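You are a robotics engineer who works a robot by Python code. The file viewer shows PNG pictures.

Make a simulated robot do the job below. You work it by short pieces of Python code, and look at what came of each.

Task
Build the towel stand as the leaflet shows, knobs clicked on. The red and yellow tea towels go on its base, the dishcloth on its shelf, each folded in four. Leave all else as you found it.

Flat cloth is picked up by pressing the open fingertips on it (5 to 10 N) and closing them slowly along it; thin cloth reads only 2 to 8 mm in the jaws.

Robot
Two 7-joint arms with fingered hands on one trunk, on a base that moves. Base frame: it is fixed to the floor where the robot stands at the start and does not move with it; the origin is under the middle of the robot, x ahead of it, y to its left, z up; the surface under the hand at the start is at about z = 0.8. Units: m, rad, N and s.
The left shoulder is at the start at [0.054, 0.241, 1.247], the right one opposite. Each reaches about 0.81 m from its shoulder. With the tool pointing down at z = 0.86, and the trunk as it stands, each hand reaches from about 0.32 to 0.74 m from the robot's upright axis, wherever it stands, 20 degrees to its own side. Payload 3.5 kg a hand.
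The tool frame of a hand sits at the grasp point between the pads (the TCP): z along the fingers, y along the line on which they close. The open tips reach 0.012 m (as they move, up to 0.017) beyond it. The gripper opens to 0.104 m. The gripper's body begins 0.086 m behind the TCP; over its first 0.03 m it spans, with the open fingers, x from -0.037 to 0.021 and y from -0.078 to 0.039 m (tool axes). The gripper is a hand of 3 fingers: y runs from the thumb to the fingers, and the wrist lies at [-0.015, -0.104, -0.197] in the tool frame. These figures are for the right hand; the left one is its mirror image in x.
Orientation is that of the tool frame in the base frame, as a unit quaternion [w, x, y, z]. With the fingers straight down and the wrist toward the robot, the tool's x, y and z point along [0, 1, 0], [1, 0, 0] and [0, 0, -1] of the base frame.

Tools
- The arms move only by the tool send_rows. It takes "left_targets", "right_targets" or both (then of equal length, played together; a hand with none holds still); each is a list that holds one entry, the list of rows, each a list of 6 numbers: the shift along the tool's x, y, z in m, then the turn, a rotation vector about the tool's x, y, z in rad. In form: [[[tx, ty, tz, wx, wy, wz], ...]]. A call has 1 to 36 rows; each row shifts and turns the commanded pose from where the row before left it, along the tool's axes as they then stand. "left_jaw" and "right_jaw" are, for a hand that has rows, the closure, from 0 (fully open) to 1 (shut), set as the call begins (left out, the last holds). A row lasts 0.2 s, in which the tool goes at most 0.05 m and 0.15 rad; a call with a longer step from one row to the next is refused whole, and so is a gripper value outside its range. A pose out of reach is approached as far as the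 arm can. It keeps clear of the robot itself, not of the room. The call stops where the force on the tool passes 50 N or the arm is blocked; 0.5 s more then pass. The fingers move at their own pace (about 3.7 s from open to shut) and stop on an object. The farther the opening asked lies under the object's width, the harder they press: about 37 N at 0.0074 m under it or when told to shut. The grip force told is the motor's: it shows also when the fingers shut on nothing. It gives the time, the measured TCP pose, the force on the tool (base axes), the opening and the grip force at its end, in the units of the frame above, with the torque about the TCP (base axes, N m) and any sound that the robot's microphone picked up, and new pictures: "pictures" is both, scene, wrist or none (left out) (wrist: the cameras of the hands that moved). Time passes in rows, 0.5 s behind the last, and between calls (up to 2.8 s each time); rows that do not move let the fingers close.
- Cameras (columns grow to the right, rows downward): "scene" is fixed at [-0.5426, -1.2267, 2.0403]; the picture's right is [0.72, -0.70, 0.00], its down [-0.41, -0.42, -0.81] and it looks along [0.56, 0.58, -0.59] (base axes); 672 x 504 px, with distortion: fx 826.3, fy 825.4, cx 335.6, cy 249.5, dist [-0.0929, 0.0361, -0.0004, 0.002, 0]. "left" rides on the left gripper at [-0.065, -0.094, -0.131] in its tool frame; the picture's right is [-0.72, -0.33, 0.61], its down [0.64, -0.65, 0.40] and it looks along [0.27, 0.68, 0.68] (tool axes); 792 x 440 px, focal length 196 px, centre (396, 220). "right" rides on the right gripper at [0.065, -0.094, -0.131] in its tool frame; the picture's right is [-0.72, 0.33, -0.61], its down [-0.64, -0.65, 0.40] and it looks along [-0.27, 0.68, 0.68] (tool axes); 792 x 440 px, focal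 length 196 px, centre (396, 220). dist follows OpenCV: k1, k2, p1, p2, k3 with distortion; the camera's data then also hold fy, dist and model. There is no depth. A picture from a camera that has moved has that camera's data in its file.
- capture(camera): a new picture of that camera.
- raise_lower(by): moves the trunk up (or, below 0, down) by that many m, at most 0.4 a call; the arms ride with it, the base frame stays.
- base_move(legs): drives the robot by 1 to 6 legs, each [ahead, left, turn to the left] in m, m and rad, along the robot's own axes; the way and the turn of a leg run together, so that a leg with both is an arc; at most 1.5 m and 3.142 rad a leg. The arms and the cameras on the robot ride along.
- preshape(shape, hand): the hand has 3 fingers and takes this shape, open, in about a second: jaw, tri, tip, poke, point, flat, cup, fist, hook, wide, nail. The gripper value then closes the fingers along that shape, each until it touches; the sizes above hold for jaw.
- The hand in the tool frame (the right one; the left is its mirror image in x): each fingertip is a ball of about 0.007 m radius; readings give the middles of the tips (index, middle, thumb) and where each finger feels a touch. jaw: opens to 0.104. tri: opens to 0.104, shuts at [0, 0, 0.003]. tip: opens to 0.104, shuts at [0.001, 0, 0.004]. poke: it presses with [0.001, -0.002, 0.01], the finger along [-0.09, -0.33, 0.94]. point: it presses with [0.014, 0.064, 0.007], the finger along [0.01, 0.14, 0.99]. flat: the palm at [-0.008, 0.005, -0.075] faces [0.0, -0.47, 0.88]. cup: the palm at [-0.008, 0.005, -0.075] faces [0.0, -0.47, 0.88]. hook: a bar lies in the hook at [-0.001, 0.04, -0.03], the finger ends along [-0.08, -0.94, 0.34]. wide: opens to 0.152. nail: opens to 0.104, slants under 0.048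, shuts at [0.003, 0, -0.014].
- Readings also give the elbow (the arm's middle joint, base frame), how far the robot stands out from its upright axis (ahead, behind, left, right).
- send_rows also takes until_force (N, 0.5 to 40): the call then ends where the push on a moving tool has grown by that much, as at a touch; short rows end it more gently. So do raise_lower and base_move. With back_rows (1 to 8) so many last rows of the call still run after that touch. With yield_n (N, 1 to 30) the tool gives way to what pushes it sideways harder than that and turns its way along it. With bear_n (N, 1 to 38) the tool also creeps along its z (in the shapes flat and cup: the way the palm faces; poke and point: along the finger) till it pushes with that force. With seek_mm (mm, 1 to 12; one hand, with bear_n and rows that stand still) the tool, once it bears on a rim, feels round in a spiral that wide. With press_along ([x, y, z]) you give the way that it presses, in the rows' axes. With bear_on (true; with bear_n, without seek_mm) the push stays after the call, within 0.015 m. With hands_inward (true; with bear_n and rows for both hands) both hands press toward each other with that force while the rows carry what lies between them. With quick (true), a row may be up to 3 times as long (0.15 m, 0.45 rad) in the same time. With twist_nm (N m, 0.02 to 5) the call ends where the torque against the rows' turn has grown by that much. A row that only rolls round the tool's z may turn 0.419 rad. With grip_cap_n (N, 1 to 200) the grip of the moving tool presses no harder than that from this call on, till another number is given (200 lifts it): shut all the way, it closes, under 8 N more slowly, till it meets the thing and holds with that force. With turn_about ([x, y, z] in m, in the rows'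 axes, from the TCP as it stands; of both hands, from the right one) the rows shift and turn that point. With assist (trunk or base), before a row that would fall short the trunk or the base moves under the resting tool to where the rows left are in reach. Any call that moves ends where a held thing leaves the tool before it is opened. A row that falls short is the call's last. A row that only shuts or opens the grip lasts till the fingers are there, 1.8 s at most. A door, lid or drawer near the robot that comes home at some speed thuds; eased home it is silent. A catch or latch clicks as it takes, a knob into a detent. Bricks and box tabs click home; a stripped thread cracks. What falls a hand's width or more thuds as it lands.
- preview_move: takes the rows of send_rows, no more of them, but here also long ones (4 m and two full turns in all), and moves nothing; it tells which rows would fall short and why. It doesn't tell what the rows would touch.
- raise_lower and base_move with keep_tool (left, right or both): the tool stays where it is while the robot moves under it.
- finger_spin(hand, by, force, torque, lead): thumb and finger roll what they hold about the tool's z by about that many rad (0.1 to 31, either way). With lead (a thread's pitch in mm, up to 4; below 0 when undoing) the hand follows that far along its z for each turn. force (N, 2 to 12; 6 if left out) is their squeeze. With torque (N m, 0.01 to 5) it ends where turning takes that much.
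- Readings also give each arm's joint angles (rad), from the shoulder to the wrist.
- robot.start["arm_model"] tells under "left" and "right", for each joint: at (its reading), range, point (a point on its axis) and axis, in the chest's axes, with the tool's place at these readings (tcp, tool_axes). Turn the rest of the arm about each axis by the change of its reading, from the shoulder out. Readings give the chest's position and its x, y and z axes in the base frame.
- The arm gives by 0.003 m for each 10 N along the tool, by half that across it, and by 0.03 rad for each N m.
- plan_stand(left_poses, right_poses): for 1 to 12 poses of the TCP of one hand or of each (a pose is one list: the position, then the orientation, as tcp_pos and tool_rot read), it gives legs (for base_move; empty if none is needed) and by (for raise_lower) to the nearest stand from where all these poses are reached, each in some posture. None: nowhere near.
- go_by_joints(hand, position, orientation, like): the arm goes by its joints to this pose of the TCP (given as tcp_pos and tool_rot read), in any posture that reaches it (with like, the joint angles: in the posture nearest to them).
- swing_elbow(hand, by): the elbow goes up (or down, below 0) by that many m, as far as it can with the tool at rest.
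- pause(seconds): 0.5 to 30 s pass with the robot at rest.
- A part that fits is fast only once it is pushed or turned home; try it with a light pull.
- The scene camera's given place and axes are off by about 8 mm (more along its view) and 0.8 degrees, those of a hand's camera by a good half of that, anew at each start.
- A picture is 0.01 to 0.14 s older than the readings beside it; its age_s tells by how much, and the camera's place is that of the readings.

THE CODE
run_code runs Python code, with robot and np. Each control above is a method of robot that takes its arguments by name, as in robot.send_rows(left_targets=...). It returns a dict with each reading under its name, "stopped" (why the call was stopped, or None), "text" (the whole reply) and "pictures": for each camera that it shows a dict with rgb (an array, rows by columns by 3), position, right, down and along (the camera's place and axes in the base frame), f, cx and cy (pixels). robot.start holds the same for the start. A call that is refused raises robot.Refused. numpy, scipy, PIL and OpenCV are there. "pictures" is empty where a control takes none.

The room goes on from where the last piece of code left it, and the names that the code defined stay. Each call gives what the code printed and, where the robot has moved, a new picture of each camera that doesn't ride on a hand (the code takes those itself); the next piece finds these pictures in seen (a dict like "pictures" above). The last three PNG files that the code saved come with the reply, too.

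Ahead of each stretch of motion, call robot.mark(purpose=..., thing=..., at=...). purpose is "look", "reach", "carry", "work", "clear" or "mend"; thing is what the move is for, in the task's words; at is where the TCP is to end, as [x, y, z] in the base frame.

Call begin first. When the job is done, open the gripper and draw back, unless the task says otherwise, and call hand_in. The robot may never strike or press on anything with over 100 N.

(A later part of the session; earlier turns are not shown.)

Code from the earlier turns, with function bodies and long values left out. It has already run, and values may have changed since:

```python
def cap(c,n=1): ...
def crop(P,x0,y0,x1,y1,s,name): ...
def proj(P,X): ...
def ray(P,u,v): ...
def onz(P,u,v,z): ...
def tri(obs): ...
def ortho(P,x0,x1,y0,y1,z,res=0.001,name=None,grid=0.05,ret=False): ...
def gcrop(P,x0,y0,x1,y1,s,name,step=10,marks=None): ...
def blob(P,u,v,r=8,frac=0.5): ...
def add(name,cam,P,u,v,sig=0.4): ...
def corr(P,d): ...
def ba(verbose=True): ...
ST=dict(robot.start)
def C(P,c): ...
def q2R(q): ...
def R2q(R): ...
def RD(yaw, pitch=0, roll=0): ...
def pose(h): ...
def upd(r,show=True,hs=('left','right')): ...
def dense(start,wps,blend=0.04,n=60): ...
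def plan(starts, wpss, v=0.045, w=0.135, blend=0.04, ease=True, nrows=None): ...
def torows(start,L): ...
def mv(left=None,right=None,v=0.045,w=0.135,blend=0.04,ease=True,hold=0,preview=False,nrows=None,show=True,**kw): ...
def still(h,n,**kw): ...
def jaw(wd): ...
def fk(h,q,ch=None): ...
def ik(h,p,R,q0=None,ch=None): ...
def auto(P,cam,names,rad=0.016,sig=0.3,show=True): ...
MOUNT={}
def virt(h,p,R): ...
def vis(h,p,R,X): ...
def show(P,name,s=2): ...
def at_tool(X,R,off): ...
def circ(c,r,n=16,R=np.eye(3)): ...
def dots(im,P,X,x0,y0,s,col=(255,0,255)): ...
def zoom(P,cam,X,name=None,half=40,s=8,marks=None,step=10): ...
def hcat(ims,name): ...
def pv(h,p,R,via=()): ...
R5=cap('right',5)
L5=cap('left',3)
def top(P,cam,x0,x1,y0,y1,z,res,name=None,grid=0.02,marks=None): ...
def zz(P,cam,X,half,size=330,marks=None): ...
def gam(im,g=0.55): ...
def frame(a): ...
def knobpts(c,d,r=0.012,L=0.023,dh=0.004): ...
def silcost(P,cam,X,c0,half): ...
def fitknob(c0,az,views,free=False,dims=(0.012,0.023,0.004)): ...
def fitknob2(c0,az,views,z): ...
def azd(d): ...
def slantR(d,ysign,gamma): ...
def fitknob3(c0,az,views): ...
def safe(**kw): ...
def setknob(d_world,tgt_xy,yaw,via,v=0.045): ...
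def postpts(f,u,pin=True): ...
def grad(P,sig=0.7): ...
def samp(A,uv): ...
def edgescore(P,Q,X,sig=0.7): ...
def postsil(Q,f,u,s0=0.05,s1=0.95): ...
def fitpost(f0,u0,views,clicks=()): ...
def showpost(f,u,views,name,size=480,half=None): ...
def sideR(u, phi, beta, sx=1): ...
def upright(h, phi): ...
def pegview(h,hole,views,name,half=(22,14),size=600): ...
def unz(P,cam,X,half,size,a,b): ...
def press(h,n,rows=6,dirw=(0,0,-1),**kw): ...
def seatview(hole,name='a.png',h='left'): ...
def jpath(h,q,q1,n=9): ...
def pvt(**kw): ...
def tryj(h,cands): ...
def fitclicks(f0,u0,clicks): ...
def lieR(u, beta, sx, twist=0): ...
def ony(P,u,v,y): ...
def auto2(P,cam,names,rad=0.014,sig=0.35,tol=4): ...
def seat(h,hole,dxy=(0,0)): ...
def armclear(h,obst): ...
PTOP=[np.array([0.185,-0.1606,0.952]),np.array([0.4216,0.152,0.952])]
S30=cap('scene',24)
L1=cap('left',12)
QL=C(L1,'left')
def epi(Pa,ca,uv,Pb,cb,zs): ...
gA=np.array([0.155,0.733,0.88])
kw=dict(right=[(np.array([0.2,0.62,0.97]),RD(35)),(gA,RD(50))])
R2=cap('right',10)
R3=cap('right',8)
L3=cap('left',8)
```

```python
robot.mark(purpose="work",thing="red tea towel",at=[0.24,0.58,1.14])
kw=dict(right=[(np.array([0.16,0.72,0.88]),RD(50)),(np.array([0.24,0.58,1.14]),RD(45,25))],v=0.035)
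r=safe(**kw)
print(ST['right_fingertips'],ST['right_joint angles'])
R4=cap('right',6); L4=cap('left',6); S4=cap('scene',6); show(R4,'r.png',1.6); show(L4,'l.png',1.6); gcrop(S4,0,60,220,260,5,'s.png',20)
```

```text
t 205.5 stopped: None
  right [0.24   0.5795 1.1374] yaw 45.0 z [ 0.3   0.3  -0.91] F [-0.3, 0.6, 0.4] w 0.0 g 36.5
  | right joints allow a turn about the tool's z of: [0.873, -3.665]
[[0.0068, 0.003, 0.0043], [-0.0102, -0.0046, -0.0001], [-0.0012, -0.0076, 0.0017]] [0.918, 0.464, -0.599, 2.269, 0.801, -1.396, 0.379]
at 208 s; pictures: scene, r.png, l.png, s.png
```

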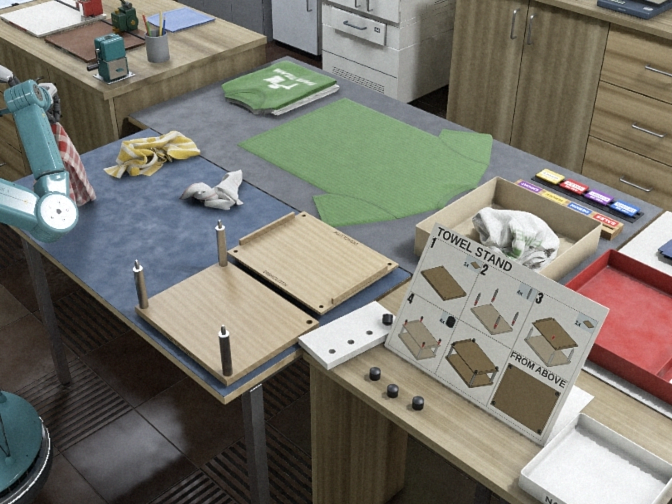

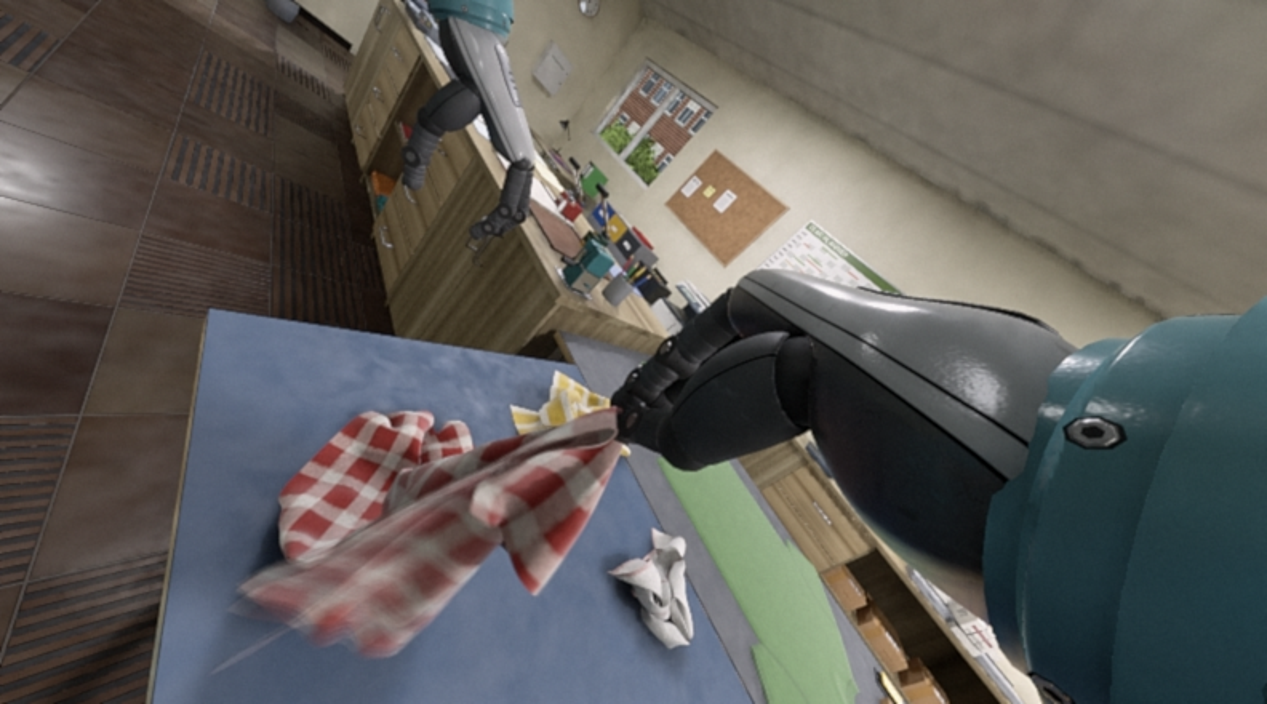

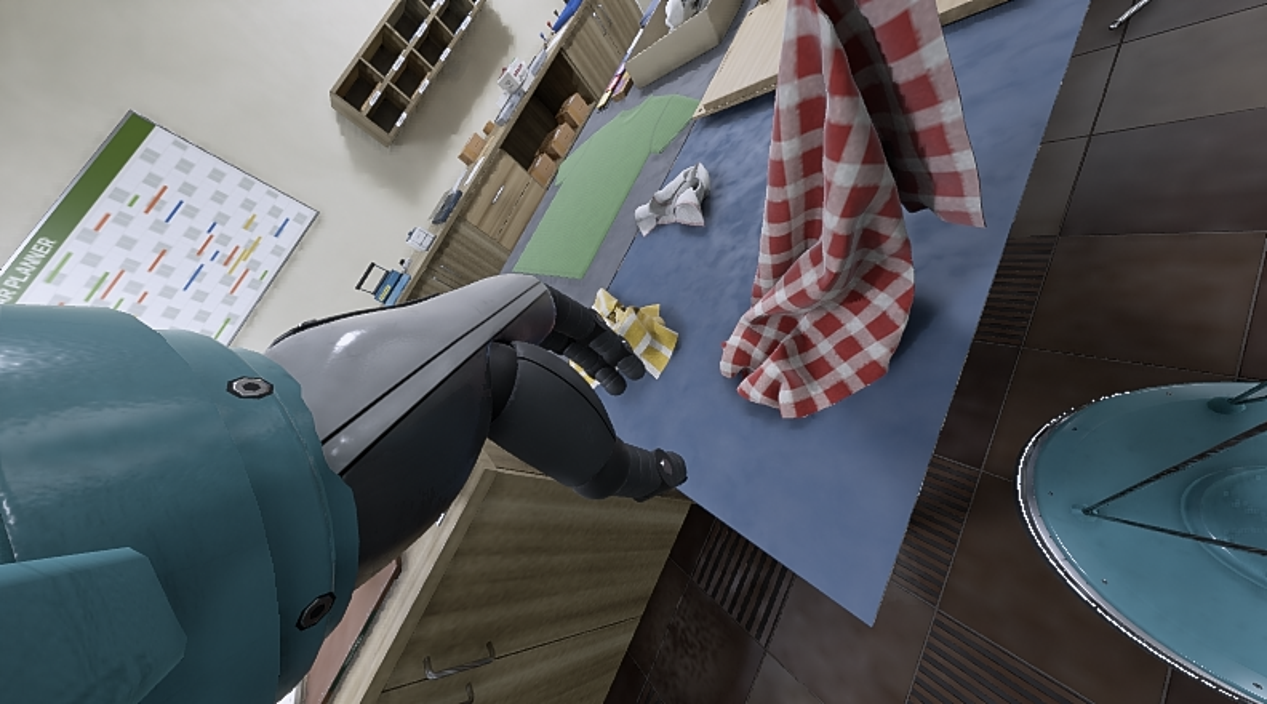

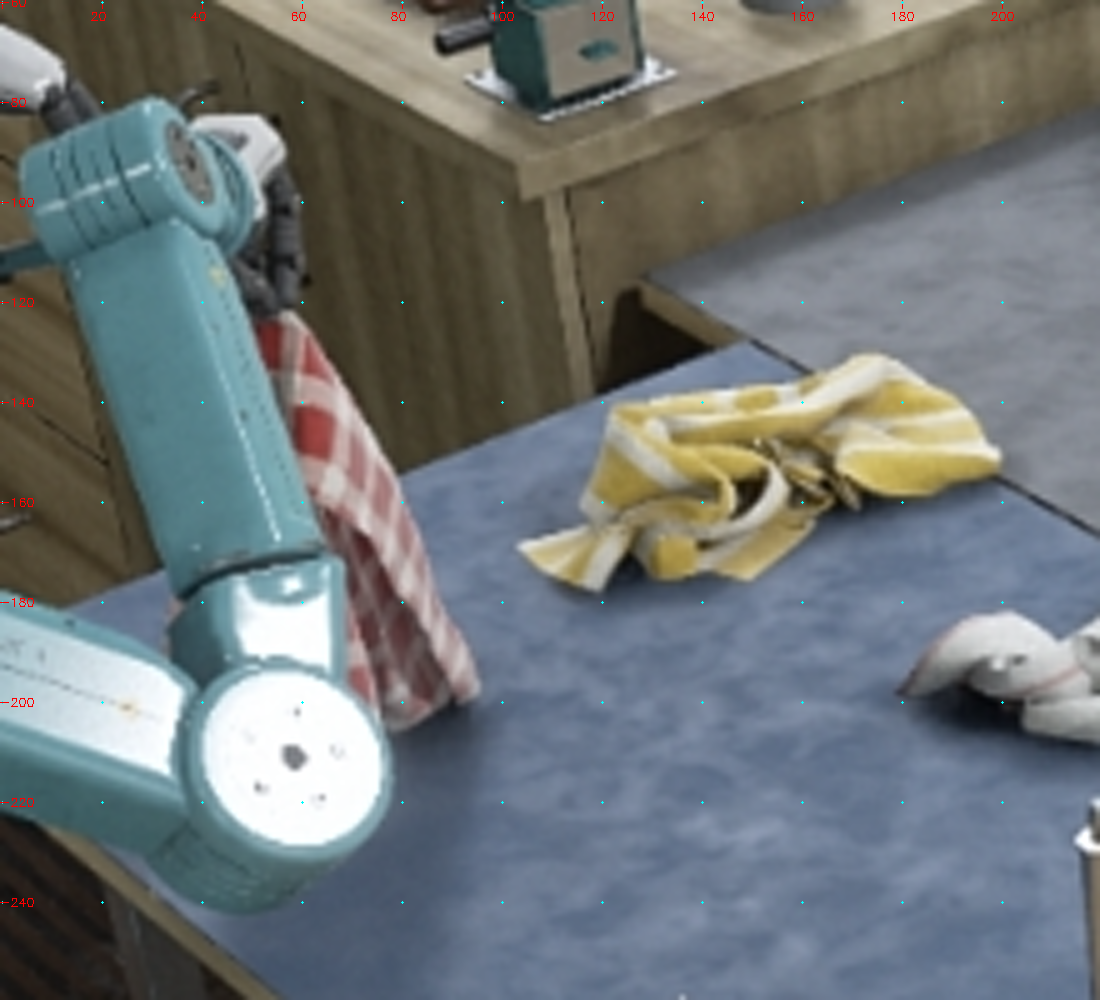

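```python
R4=cap('right',6); L4=cap('left',6); gcrop(R4,120,220,420,440,4,'r.png',20); gcrop(L4,420,0,680,280,4,'l.png',20)
```

```text
at 208 s; pictures: r.png, l.png
```

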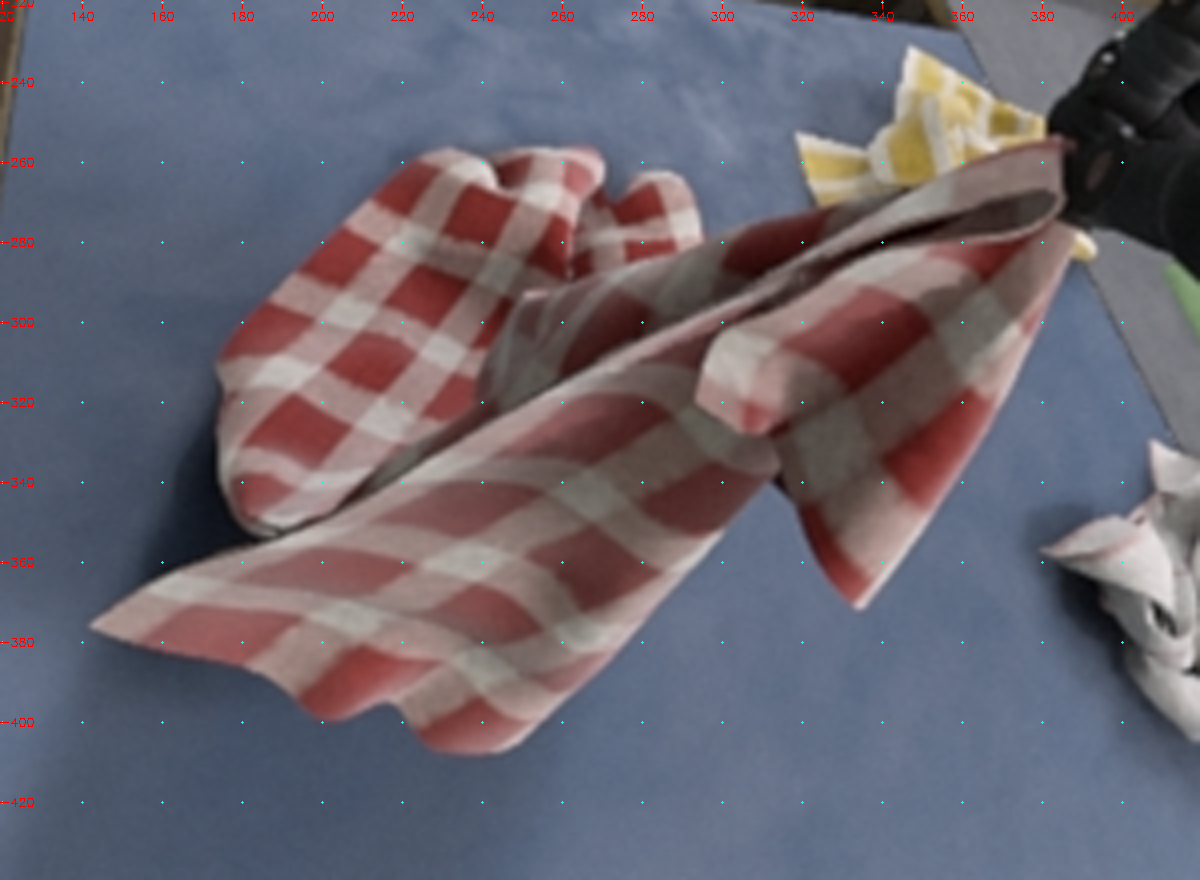

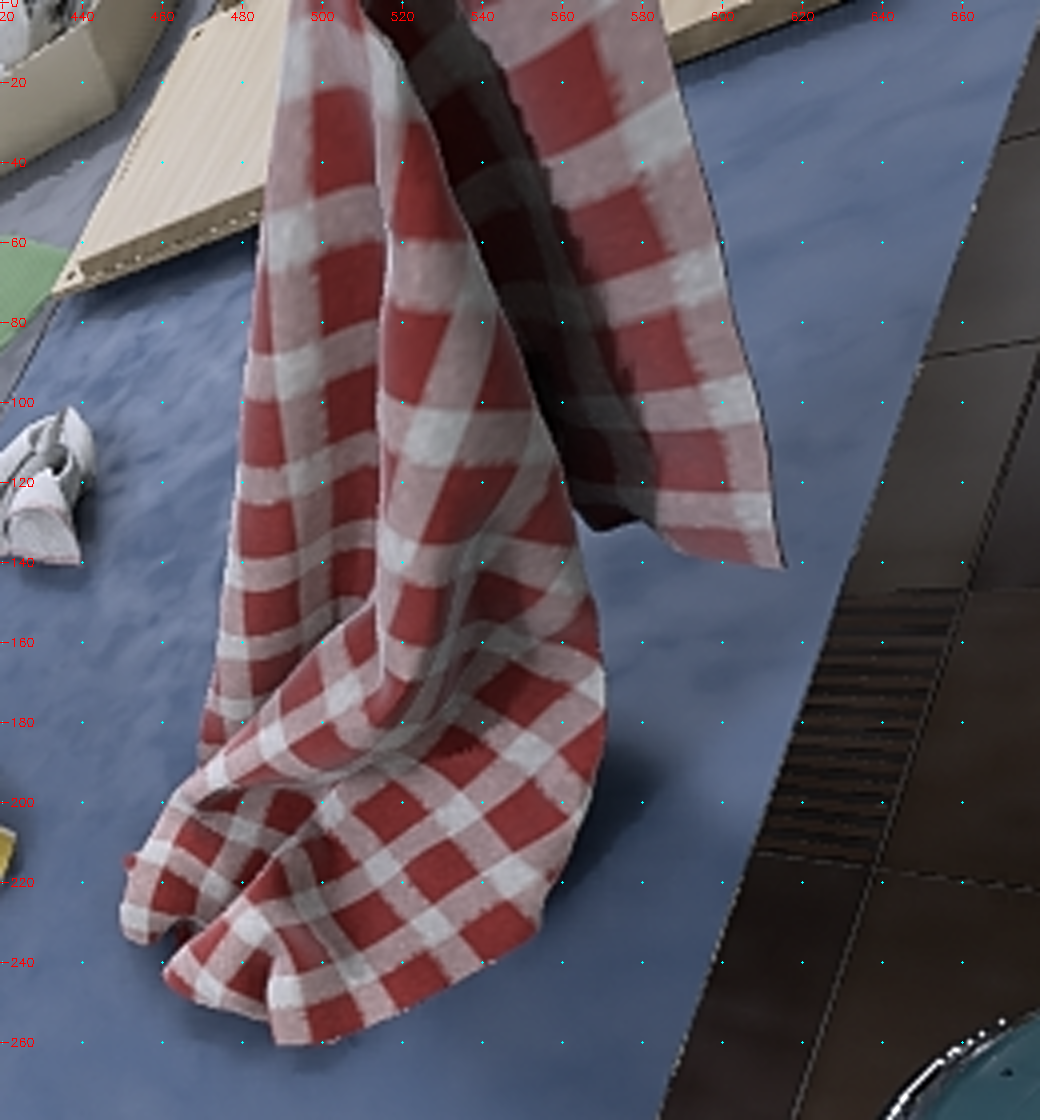

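```python
def T2(Lp,ul,Rp,ur):
    X,e=tri([(C(Lp,'left'),*ul),(C(Rp,'right'),*ur)]); print(np.round(X,4),e); return X
B=T2(L4,(615.5,141.5),R4,(142,376))
b1=T2(L4,(607,127),R4,(161,365.5))
b2=T2(L4,(588,137),R4,(183,386))
b3=T2(L4,(570,131.5),R4,(203,399.5))
print(np.linalg.norm(B-pose('right')[0]))
n=np.cross(b1-B,b2-B); print(n/np.linalg.norm(n))
print(epi(L4,'left',(597,70),R4,'right',[0.9,0.92,0.94,0.96,0.98]))
```

```text
[0.1442 0.6118 0.9019] [array([0.6, 0. ]), array([ 1. , -0.3])]
[0.1528 0.6091 0.9257] [array([2.7, 0.1]), array([ 4.2, -1.2])]
[0.1738 0.5935 0.8906] [array([1.2, 0.1]), array([ 2. , -0.7])]
[0.1949 0.5756 0.8824] [array([4.4, 0.5]), array([ 7.3, -3.3])]
0.2562984462949404
[ 0.50004389  0.86181056 -0.08508029]
[(0.9, [0.195, 0.475], [225.6, 531.6]), (0.92, [0.191, 0.5], [225.6, 491.2]), (0.94, [0.186, 0.525], [225.7, 451.0]), (0.96, [0.181, 0.549], [225.7, 411.1]), (0.98, [0.176, 0.574], [225.7, 371.5])]
at 208 s; pictures: none, as the robot has not moved
```

```python
RB=RD(-120,0,55); gB=np.array([0.164,0.600,0.913])
pre=gB-0.06*RB[:,2]
robot.mark(purpose="reach",thing="red tea towel",at=gB.tolist())
kw=dict(left=[(np.array([0.13,0.73,1.0]),RD(-90,0,30)),(pre,RB)])
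print(pvt(**kw))
r=safe(**kw,left_jaw=jaw(0.05),grip_cap_n=200)
print(ST['left_joint angles'])
R5=cap('right',4); L5=cap('left',4); show(R5,'r.png',1.6); show(L5,'l.png',1.6)
```

```text
16: left hand would fall short: row 8, 9, 10 (row 8: joint 4 at its end (1 is at the shoulder); short by 0.011 m and 0.07 rad; another posture of the arm reaches the last pose; with assist the robot looks for a place from which the rows are in reach)
Traceback (most recent call last):
  File "code101", line 6, in <module>
    r=safe(**kw,left_jaw=jaw(0.05),grip_cap_n=200)
  File "code28", line 16, in safe
    if 'every row is in reach' not in t: raise RuntimeError(t)
                                         ^^^^^^^^^^^^^^^^^^^^^
RuntimeError: left hand would fall short: row 8, 9, 10 (row 8: joint 4 at its end (1 is at the shoulder); short by 0.011 m and 0.07 rad; another posture of the arm reaches the last pose; with assist the robot looks for a place from which the rows are in reach)
left fingertips at the last pose, as now bent (base frame): [[0.106, 0.597, 0.94], [0.114, 0.592, 0.954], [0.14, 0.652, 0.946]]
at 208 s; pictures: scene
```

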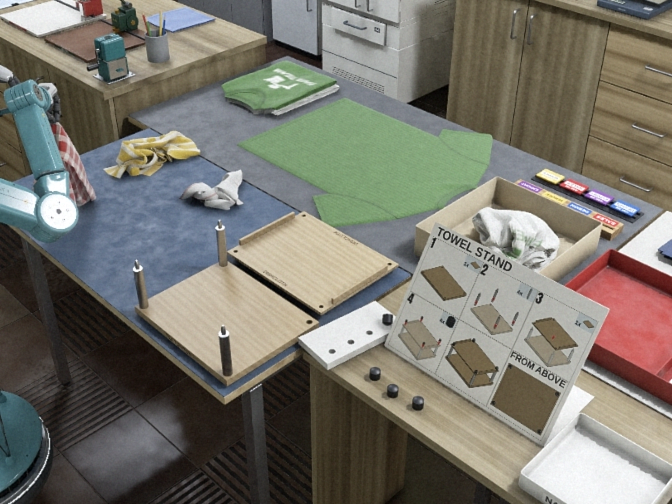

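```python
kw=dict(left=[(np.array([0.15,0.69,0.97]),RD(-100,0,28)),(pre,RB)])
print(pvt(**kw))
r=safe(**kw,left_jaw=jaw(0.05),grip_cap_n=200)
print(ST['left_joint angles'])
R5=cap('right',4); L5=cap('left',4); show(R5,'r.png',1.6); show(L5,'l.png',1.6)
```

```text
16: every row is in reach
t 211.2 stopped: None
  left [0.1211 0.6246 0.9475] yaw -119.7 z [ 0.71 -0.41 -0.57] F [-2.1, 1.0, -0.8] w 0.0486 g 0.0
  | left joints allow a turn about the tool's z of: [1.745, -1.571]
[0.508, 0.775, -1.082, 2.356, 0.689, -0.674, -1.127]
at 211 s; pictures: scene, r.png, l.png
```

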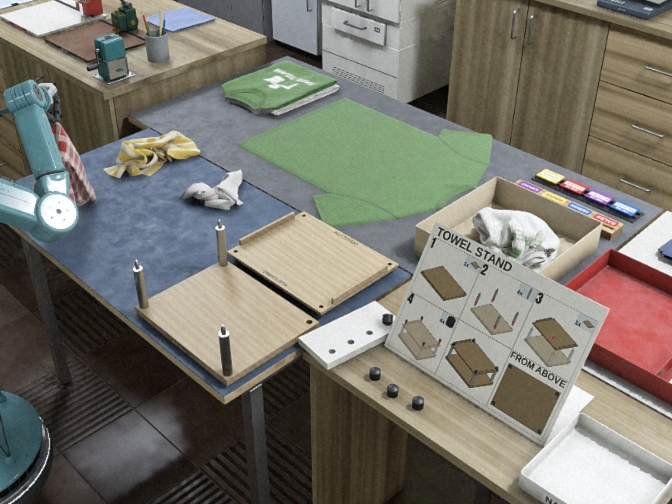

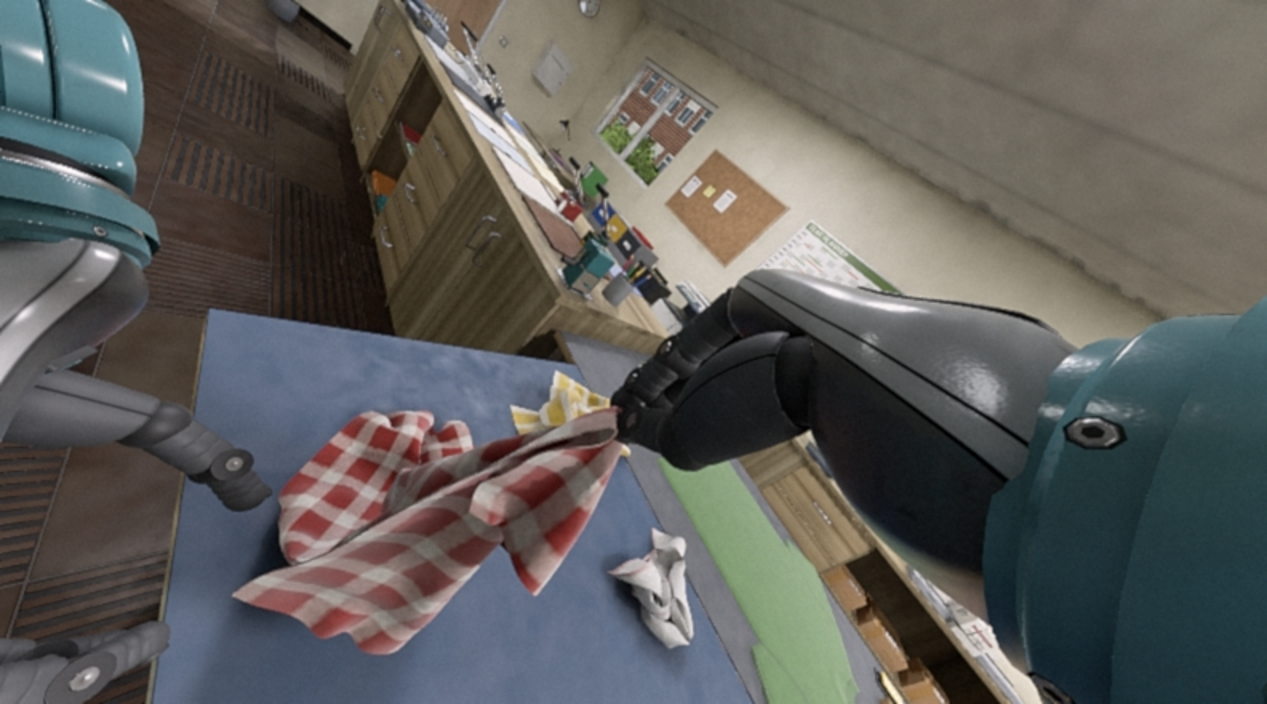

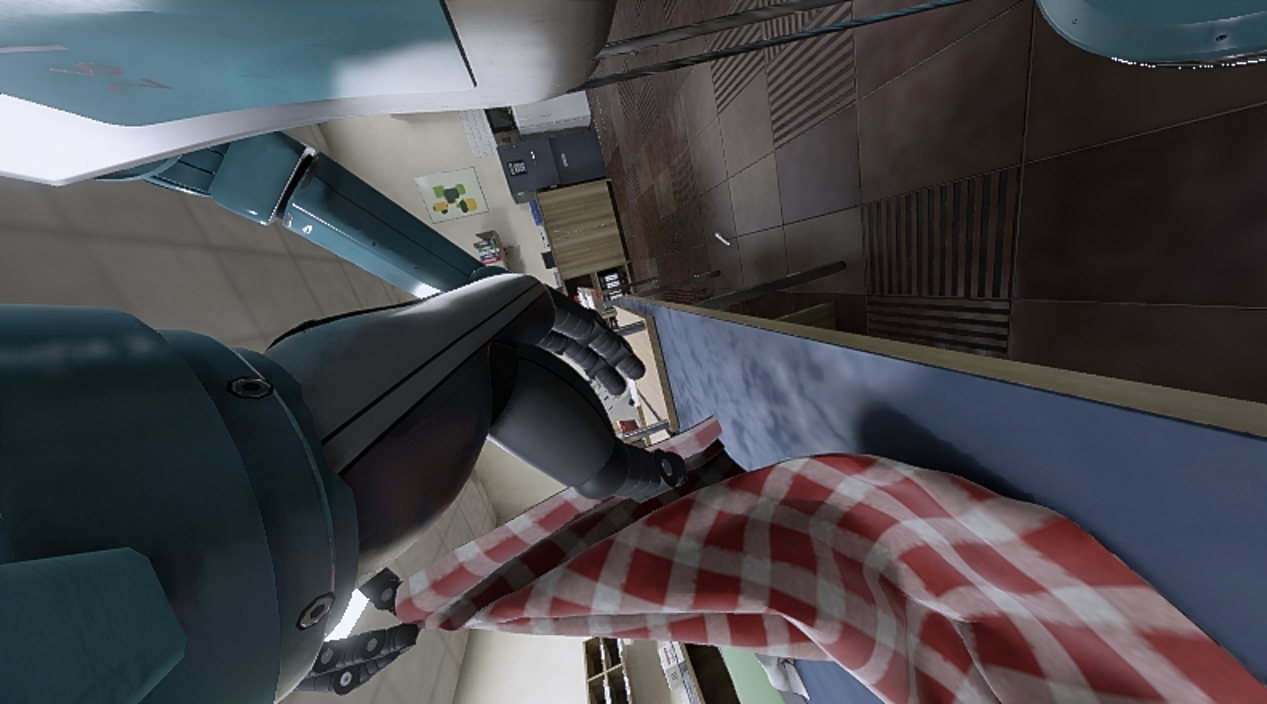

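```python
B=T2(L5,(447,260),R5,(146,372))
gB=B+np.array([0.018,-0.011,0.012])
print(gB, proj(C(R5,'right'),[gB-0.033*RB[:,1],gB+0.033*RB[:,1]])[0]*1.6)
r=safe(left=[(gB,RB)],v=0.025,left_jaw=jaw(0.036))
r=still('left',1,left_jaw=1.0)
print(ST['left_fingertips'])
R6=cap('right',4); L6=cap('left',4); gcrop(R6,60,220,420,440,3,'r.png',20); gcrop(L6,300,160,560,380,4,'l.png',20)
```

```text
[0.1465 0.6147 0.901 ] [array([-0.1, -0.7]), array([ 1.1, -0.7])]
[0.16449293 0.60368981 0.9130041 ] [[322.80417398 534.61515265]
 [239.03305387 668.53535821]]
t 212.4 stopped: None
  left [0.1653 0.6034 0.9126] yaw -120.2 z [ 0.71 -0.41 -0.57] F [-2.5, 0.8, -1.3] w 0.0341 g 0.1
  | left joints allow a turn about the tool's z of: [2.443, -1.745]
t 214.1 stopped: None
  left [0.1651 0.6037 0.9128] yaw -120.2 z [ 0.71 -0.41 -0.57] F [-2.4, 0.4, -1.2] w 0.0 g 26.3
  | left_mean force: [-2.53, 0.5, -1.28] | right_mean force: [-0.55, 0.75, 0.64] | left joints allow a turn about the tool's z of: [2.443, -1.745]
[[-0.0079, 0.0051, 0.0052], [0.0107, 0.002, 0.0052], [-0.0008, -0.0089, 0.0042]]
at 215 s; pictures: scene, r.png, l.png
```

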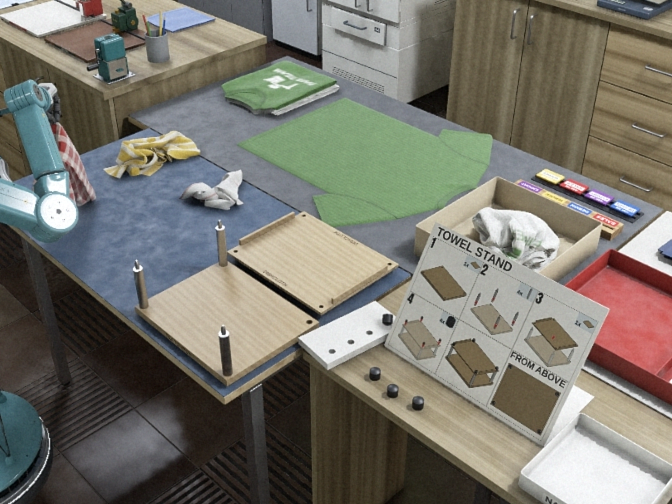

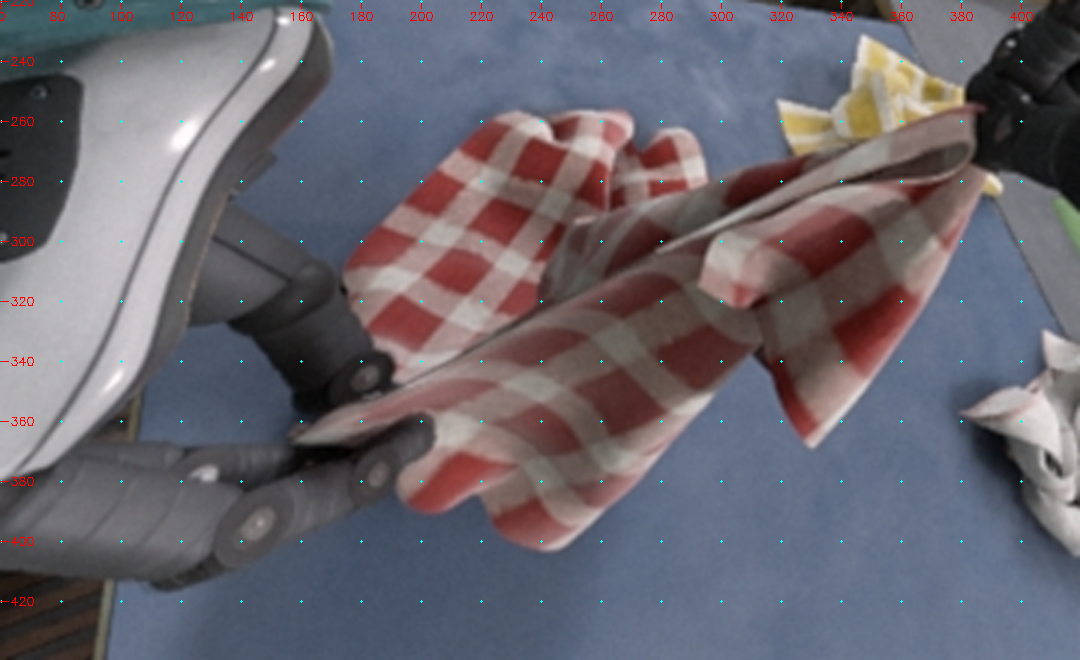

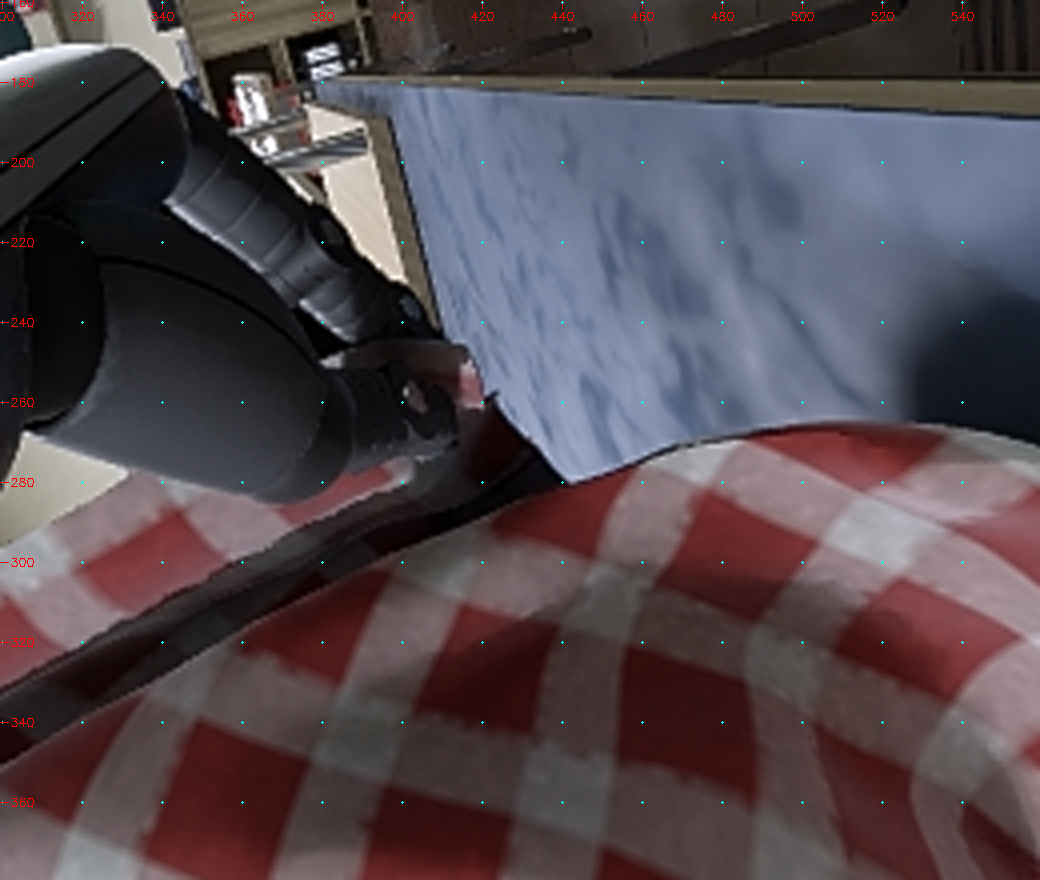

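```python
robot.mark(purpose="work",thing="red tea towel",at=[0.11,0.68,1.30])
kw=dict(left=[(np.array([0.125,0.63,1.09]),RD(-108,12,30)),(np.array([0.11,0.68,1.30]),RD(-95,30,8))],
        right=[(np.array([0.29,0.62,1.24]),RD(65,30)),(np.array([0.338,0.68,1.30]),RD(80,35))],v=0.035)
print(pvt(**kw))
for h in ('left','right'):
    q,e,ea,_=ik(h,*kw[h][-1]); print(h,np.round(q,2),e,ea)
```

```text
13: every row is in reach
left [ 1.47  0.81 -0.63  2.16  2.06 -1.12 -0.22] 1.7496234065033046e-06 4.387262313494822e-06
right [ 1.45 -0.03 -0.35  1.15  1.37 -1.4  -0.54] 3.685753830958787e-06 1.0520954275174395e-05
at 215 s; pictures: scene
```

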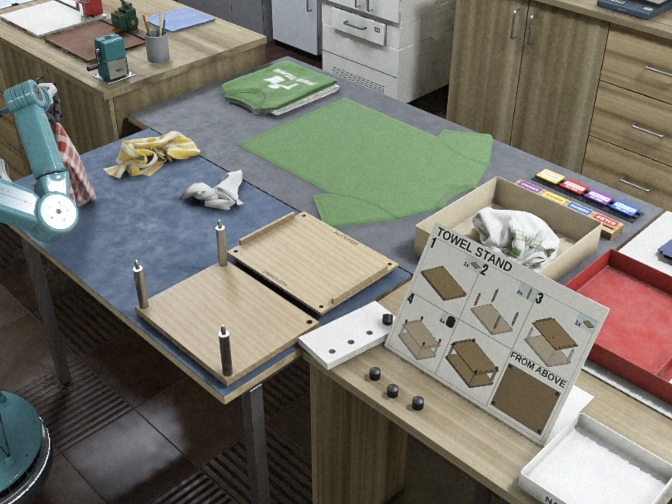

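```python
r=safe(**kw)
if not r['stopped']:
    r=upd(robot.base_move(legs=[[0.085,-0.06,0.009]]))
print(ST['robot x, y, heading'],ST['left_fingertips'],ST['right_fingertips'])
robot.capture(camera='scene')
for i in range(10): robot.capture(camera='left')
R7=cap('right',3); L7=cap('left',3); S7=cap('scene',3); show(R7,'r.png',1.6); show(L7,'l.png',1.6); gcrop(S7,0,0,260,260,4,'s.png',20)
```

```text
t 217.9 stopped: None
  left [0.1095 0.68   1.3007] yaw -95.0 z [ 0.09 -0.5  -0.86] F [-0.3, 1.1, -2.6] w 0.0 g 36.5
  right [0.3376 0.6794 1.3   ] yaw 80.0 z [ 0.1   0.57 -0.82] F [0.3, 1.0, 0.0] w 0.0 g 36.8
  | left joints allow a turn about the tool's z of: [2.967, -3.665] | right joints allow a turn about the tool's z of: [2.618, -0.524]
t 219.8 stopped: None
  left [0.1944 0.6236 1.3003] yaw -94.4 z [ 0.1  -0.5  -0.86] F [-0.5, 0.9, -2.1] w 0.0 g 37.1
  right [0.4219 0.6255 1.3   ] yaw 80.8 z [ 0.09  0.57 -0.82] F [0.3, 1.5, -0.3] w 0.0 g 37.5
[-0.1315, 0.5586, 0.006] [[-0.0069, 0.0027, 0.0033], [0.0113, -0.0023, 0.0015], [-0.0003, -0.0057, 0.0035]] [[0.0068, 0.003, 0.0043], [-0.0102, -0.0046, -0.0001], [-0.0019, -0.0083, 0.0015]]
at 226 s; pictures: scene, r.png, l.png, s.png
```

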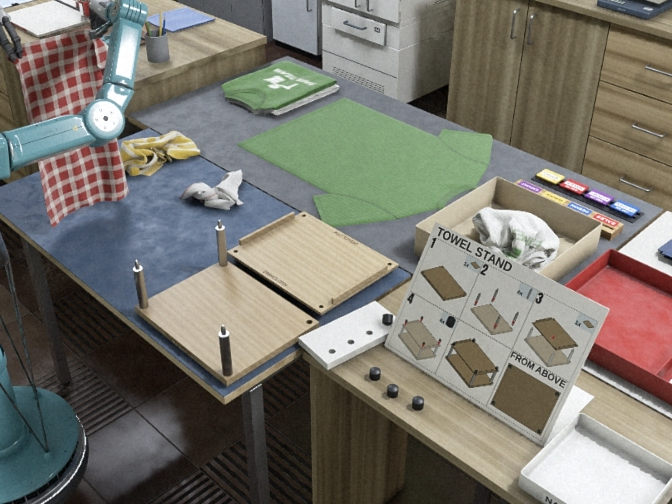

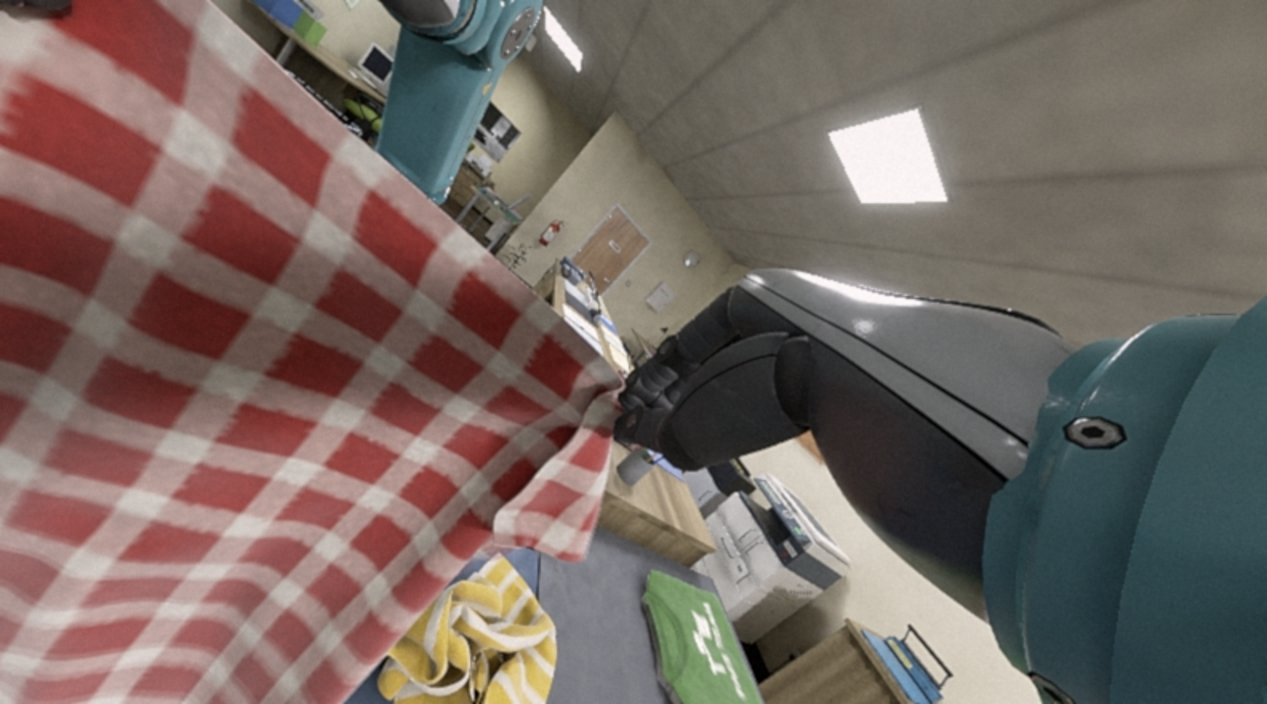

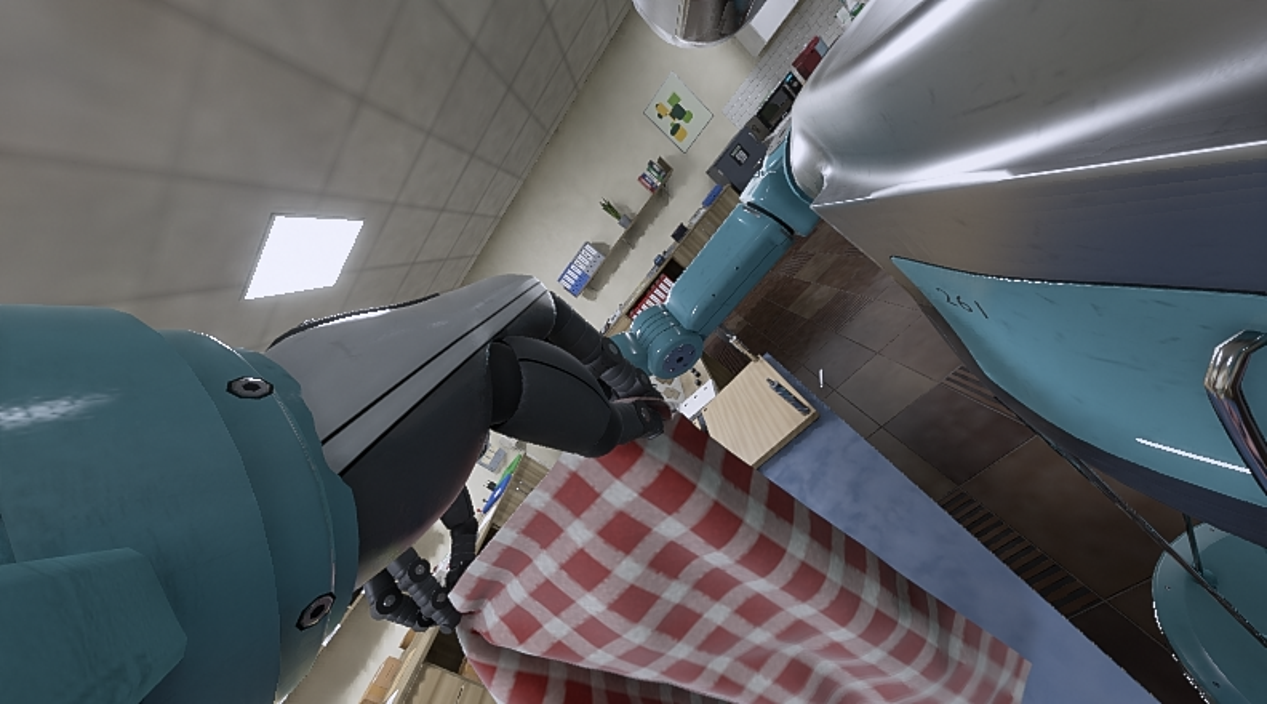

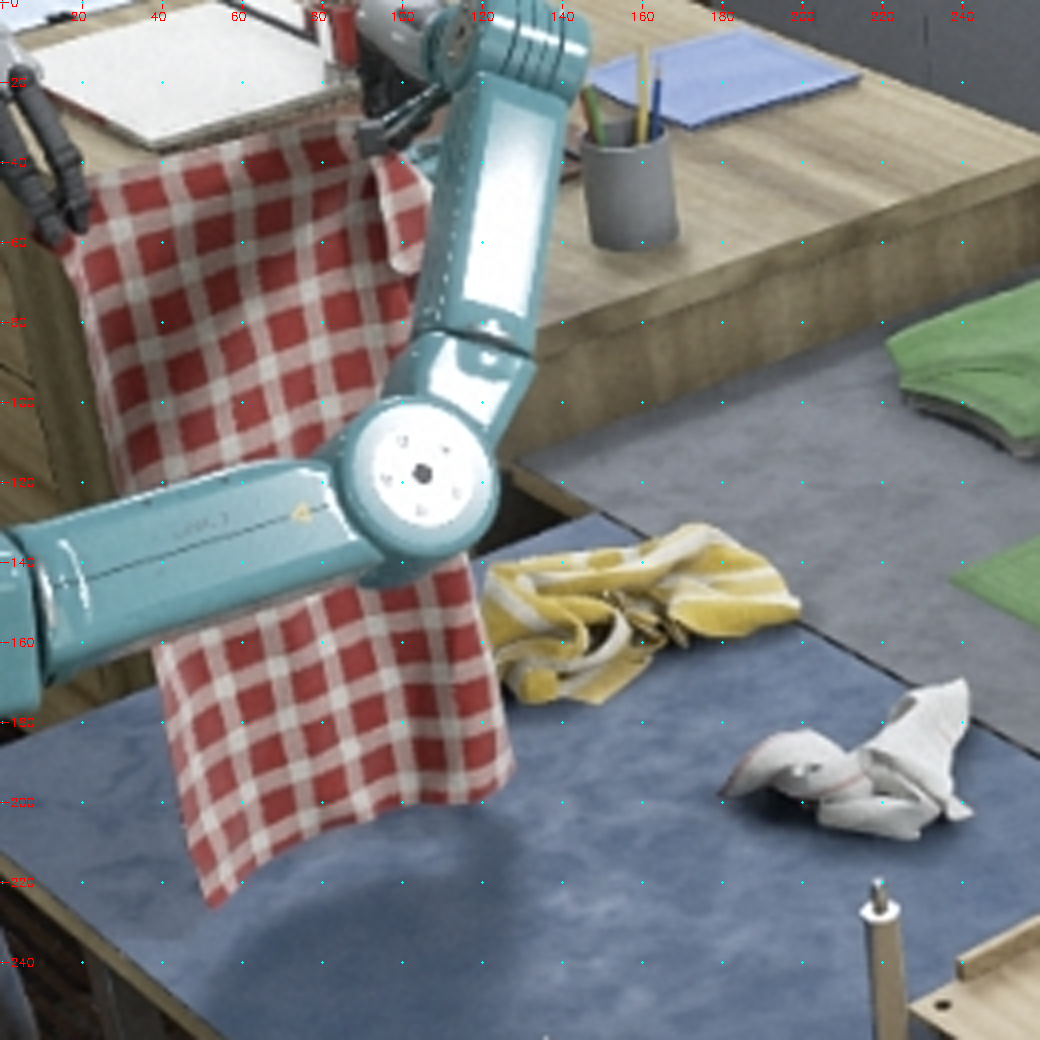

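```python
L7=cap('left',3); S7=cap('scene',6)
gcrop(L7,560,340,700,440,6,'l.png',10); gcrop(S7,30,170,150,240,8,'s.png',10)
X,e=tri([(C(L7,'left'),644,413),(C(S7,'scene'),53,226)]); print(X,e)
print(ony(C(S7,'scene'),127.5,192.5,0.62))
```

```text
[0.18544573 0.59417957 0.830534  ] [array([-1.8,  0. ]), array([-0.7,  0.3])]
[0.43534865 0.62       0.81886138]
at 226 s; pictures: l.png, s.png
```

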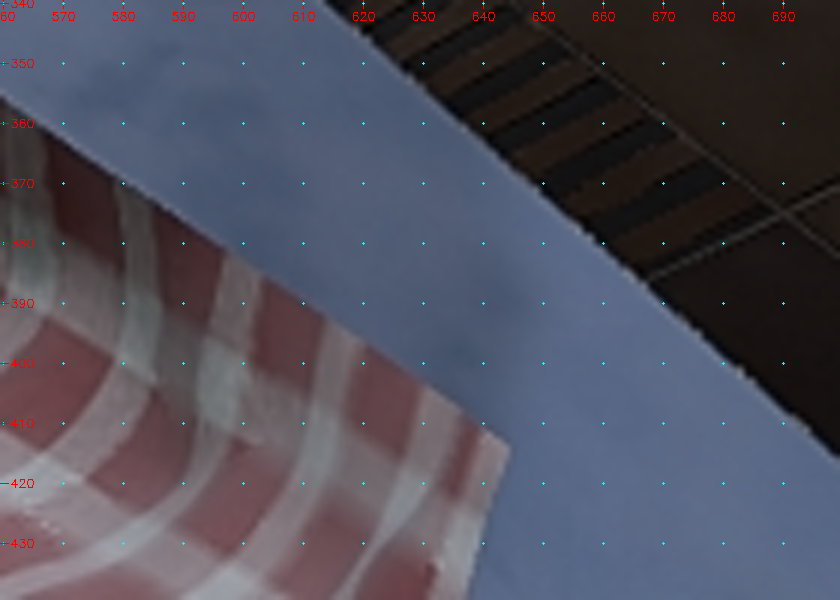

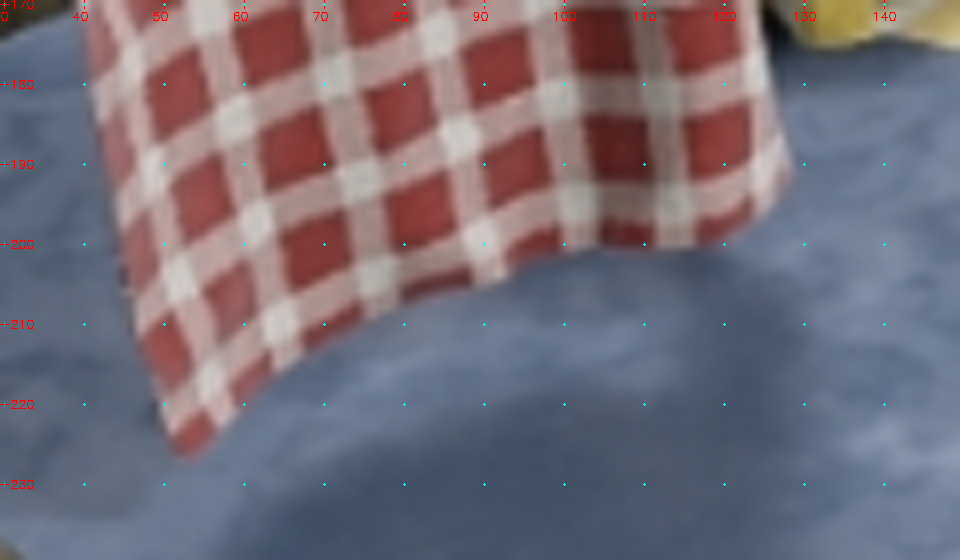

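```python
def armclear2(h,p,R,obst,q0=None):
    q,e,ea,pts=ik(h,np.array(p,float),R,q0); segs=[(pts[1],pts[3],0.055),(pts[3],pts[5],0.045),(pts[5],pts[6],0.04),(p+R@MOUNT[h][0],p+R@MOUNT[h][0]+[0,0,1e-4],0.022)]
    out=[]
    for X in obst:
        d=[]
        for a,b,r_ in segs: t=np.clip((X-a)@(b-a)/((b-a)@(b-a)),0,1); d.append(np.linalg.norm(a+t*(b-a)-X)-r_)
        out.append(round(min(d),3))
    return np.round(q,2),round(e,4),out
A3=lambda *a: np.array(a,float)
xl,xr=0.168,0.395
kw=dict(left=[(A3(xl,0.84,1.30),RD(-100,30,5)),(A3(xl,0.78,1.24),RD(-98,28,5)),(A3(xl,0.37,0.89),RD(-95,10,5))],
        right=[(A3(xr,0.84,1.30),RD(72,35)),(A3(xr,0.78,1.24),RD(75,32)),(A3(xr,0.37,0.89),RD(100,5))],v=0.035)
print(pvt(**kw)); print(PTOP)
print(armclear2('right',A3(xr,0.35,0.815),RD(105,0),PTOP))
```

```text
26: every row is in reach
[array([ 0.185 , -0.1606,  0.952 ]), array([0.4216, 0.152 , 0.952 ])]
(array([ 1.04,  0.35, -0.84,  0.62,  1.5 , -1.47, -1.8 ]), np.float64(0.0), [np.float64(0.367), np.float64(0.074)])
at 226 s; pictures: scene
```

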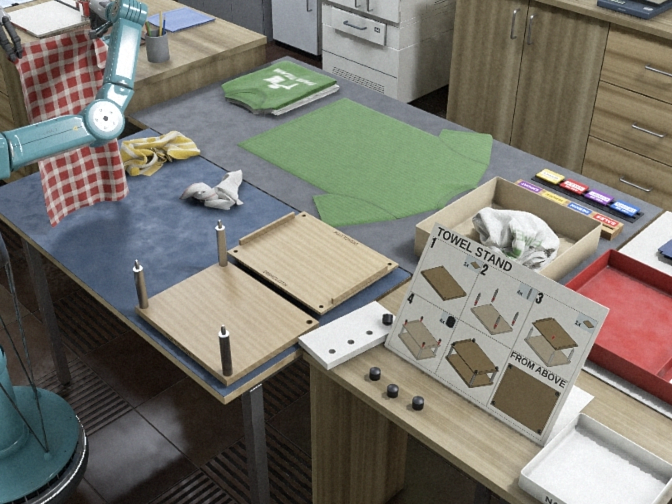

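```python
PTOP=[A3(0.185,-0.161,0.952),A3(0.4216,0.152,0.952),A3(0.1815,0.150,0.952)]
print(armclear2('right',A3(xr,0.35,0.815),RD(105,0),PTOP))
robot.mark(purpose="work",thing="red tea towel",at=[xl,0.37,0.89])
r=safe(**kw)
print(armclear('right',PTOP),ST['right_joint angles'])
R8=cap('right',3); L8=cap('left',3); S8=cap('scene',3); show(R8,'r.png',1.6); show(L8,'l.png',1.6); gcrop(S8,0,100,260,300,4,'s.png',20)
```

```text
(array([ 1.04,  0.35, -0.84,  0.62,  1.5 , -1.47, -1.8 ]), np.float64(0.0), [np.float64(0.368), np.float64(0.074), np.float64(0.111)])
t 232.2 stopped: None
  left [0.1686 0.3705 0.8897] yaw -95.3 z [ 0.07 -0.18 -0.98] F [0.2, 0.3, -1.1] w 0.0 g 36.9
  right [0.3949 0.3697 0.889 ] yaw 99.9 z [-0.02  0.08 -1.  ] F [-1.1, 0.4, 0.0] w 0.0 g 37.6
  | left joints allow a turn about the tool's z of: [1.396, -0.698] | right joints allow a turn about the tool's z of: [0.873, -0.524]
[[0.334, 0.344, 0.458, 0.43], [0.261, 0.116, 0.119, 0.117], [0.134, 0.139, 0.253, 0.185]] [1.218, 0.574, -1.292, 0.965, 1.997, -1.3, -1.552]
at 232 s; pictures: scene, r.png, l.png, s.png
```

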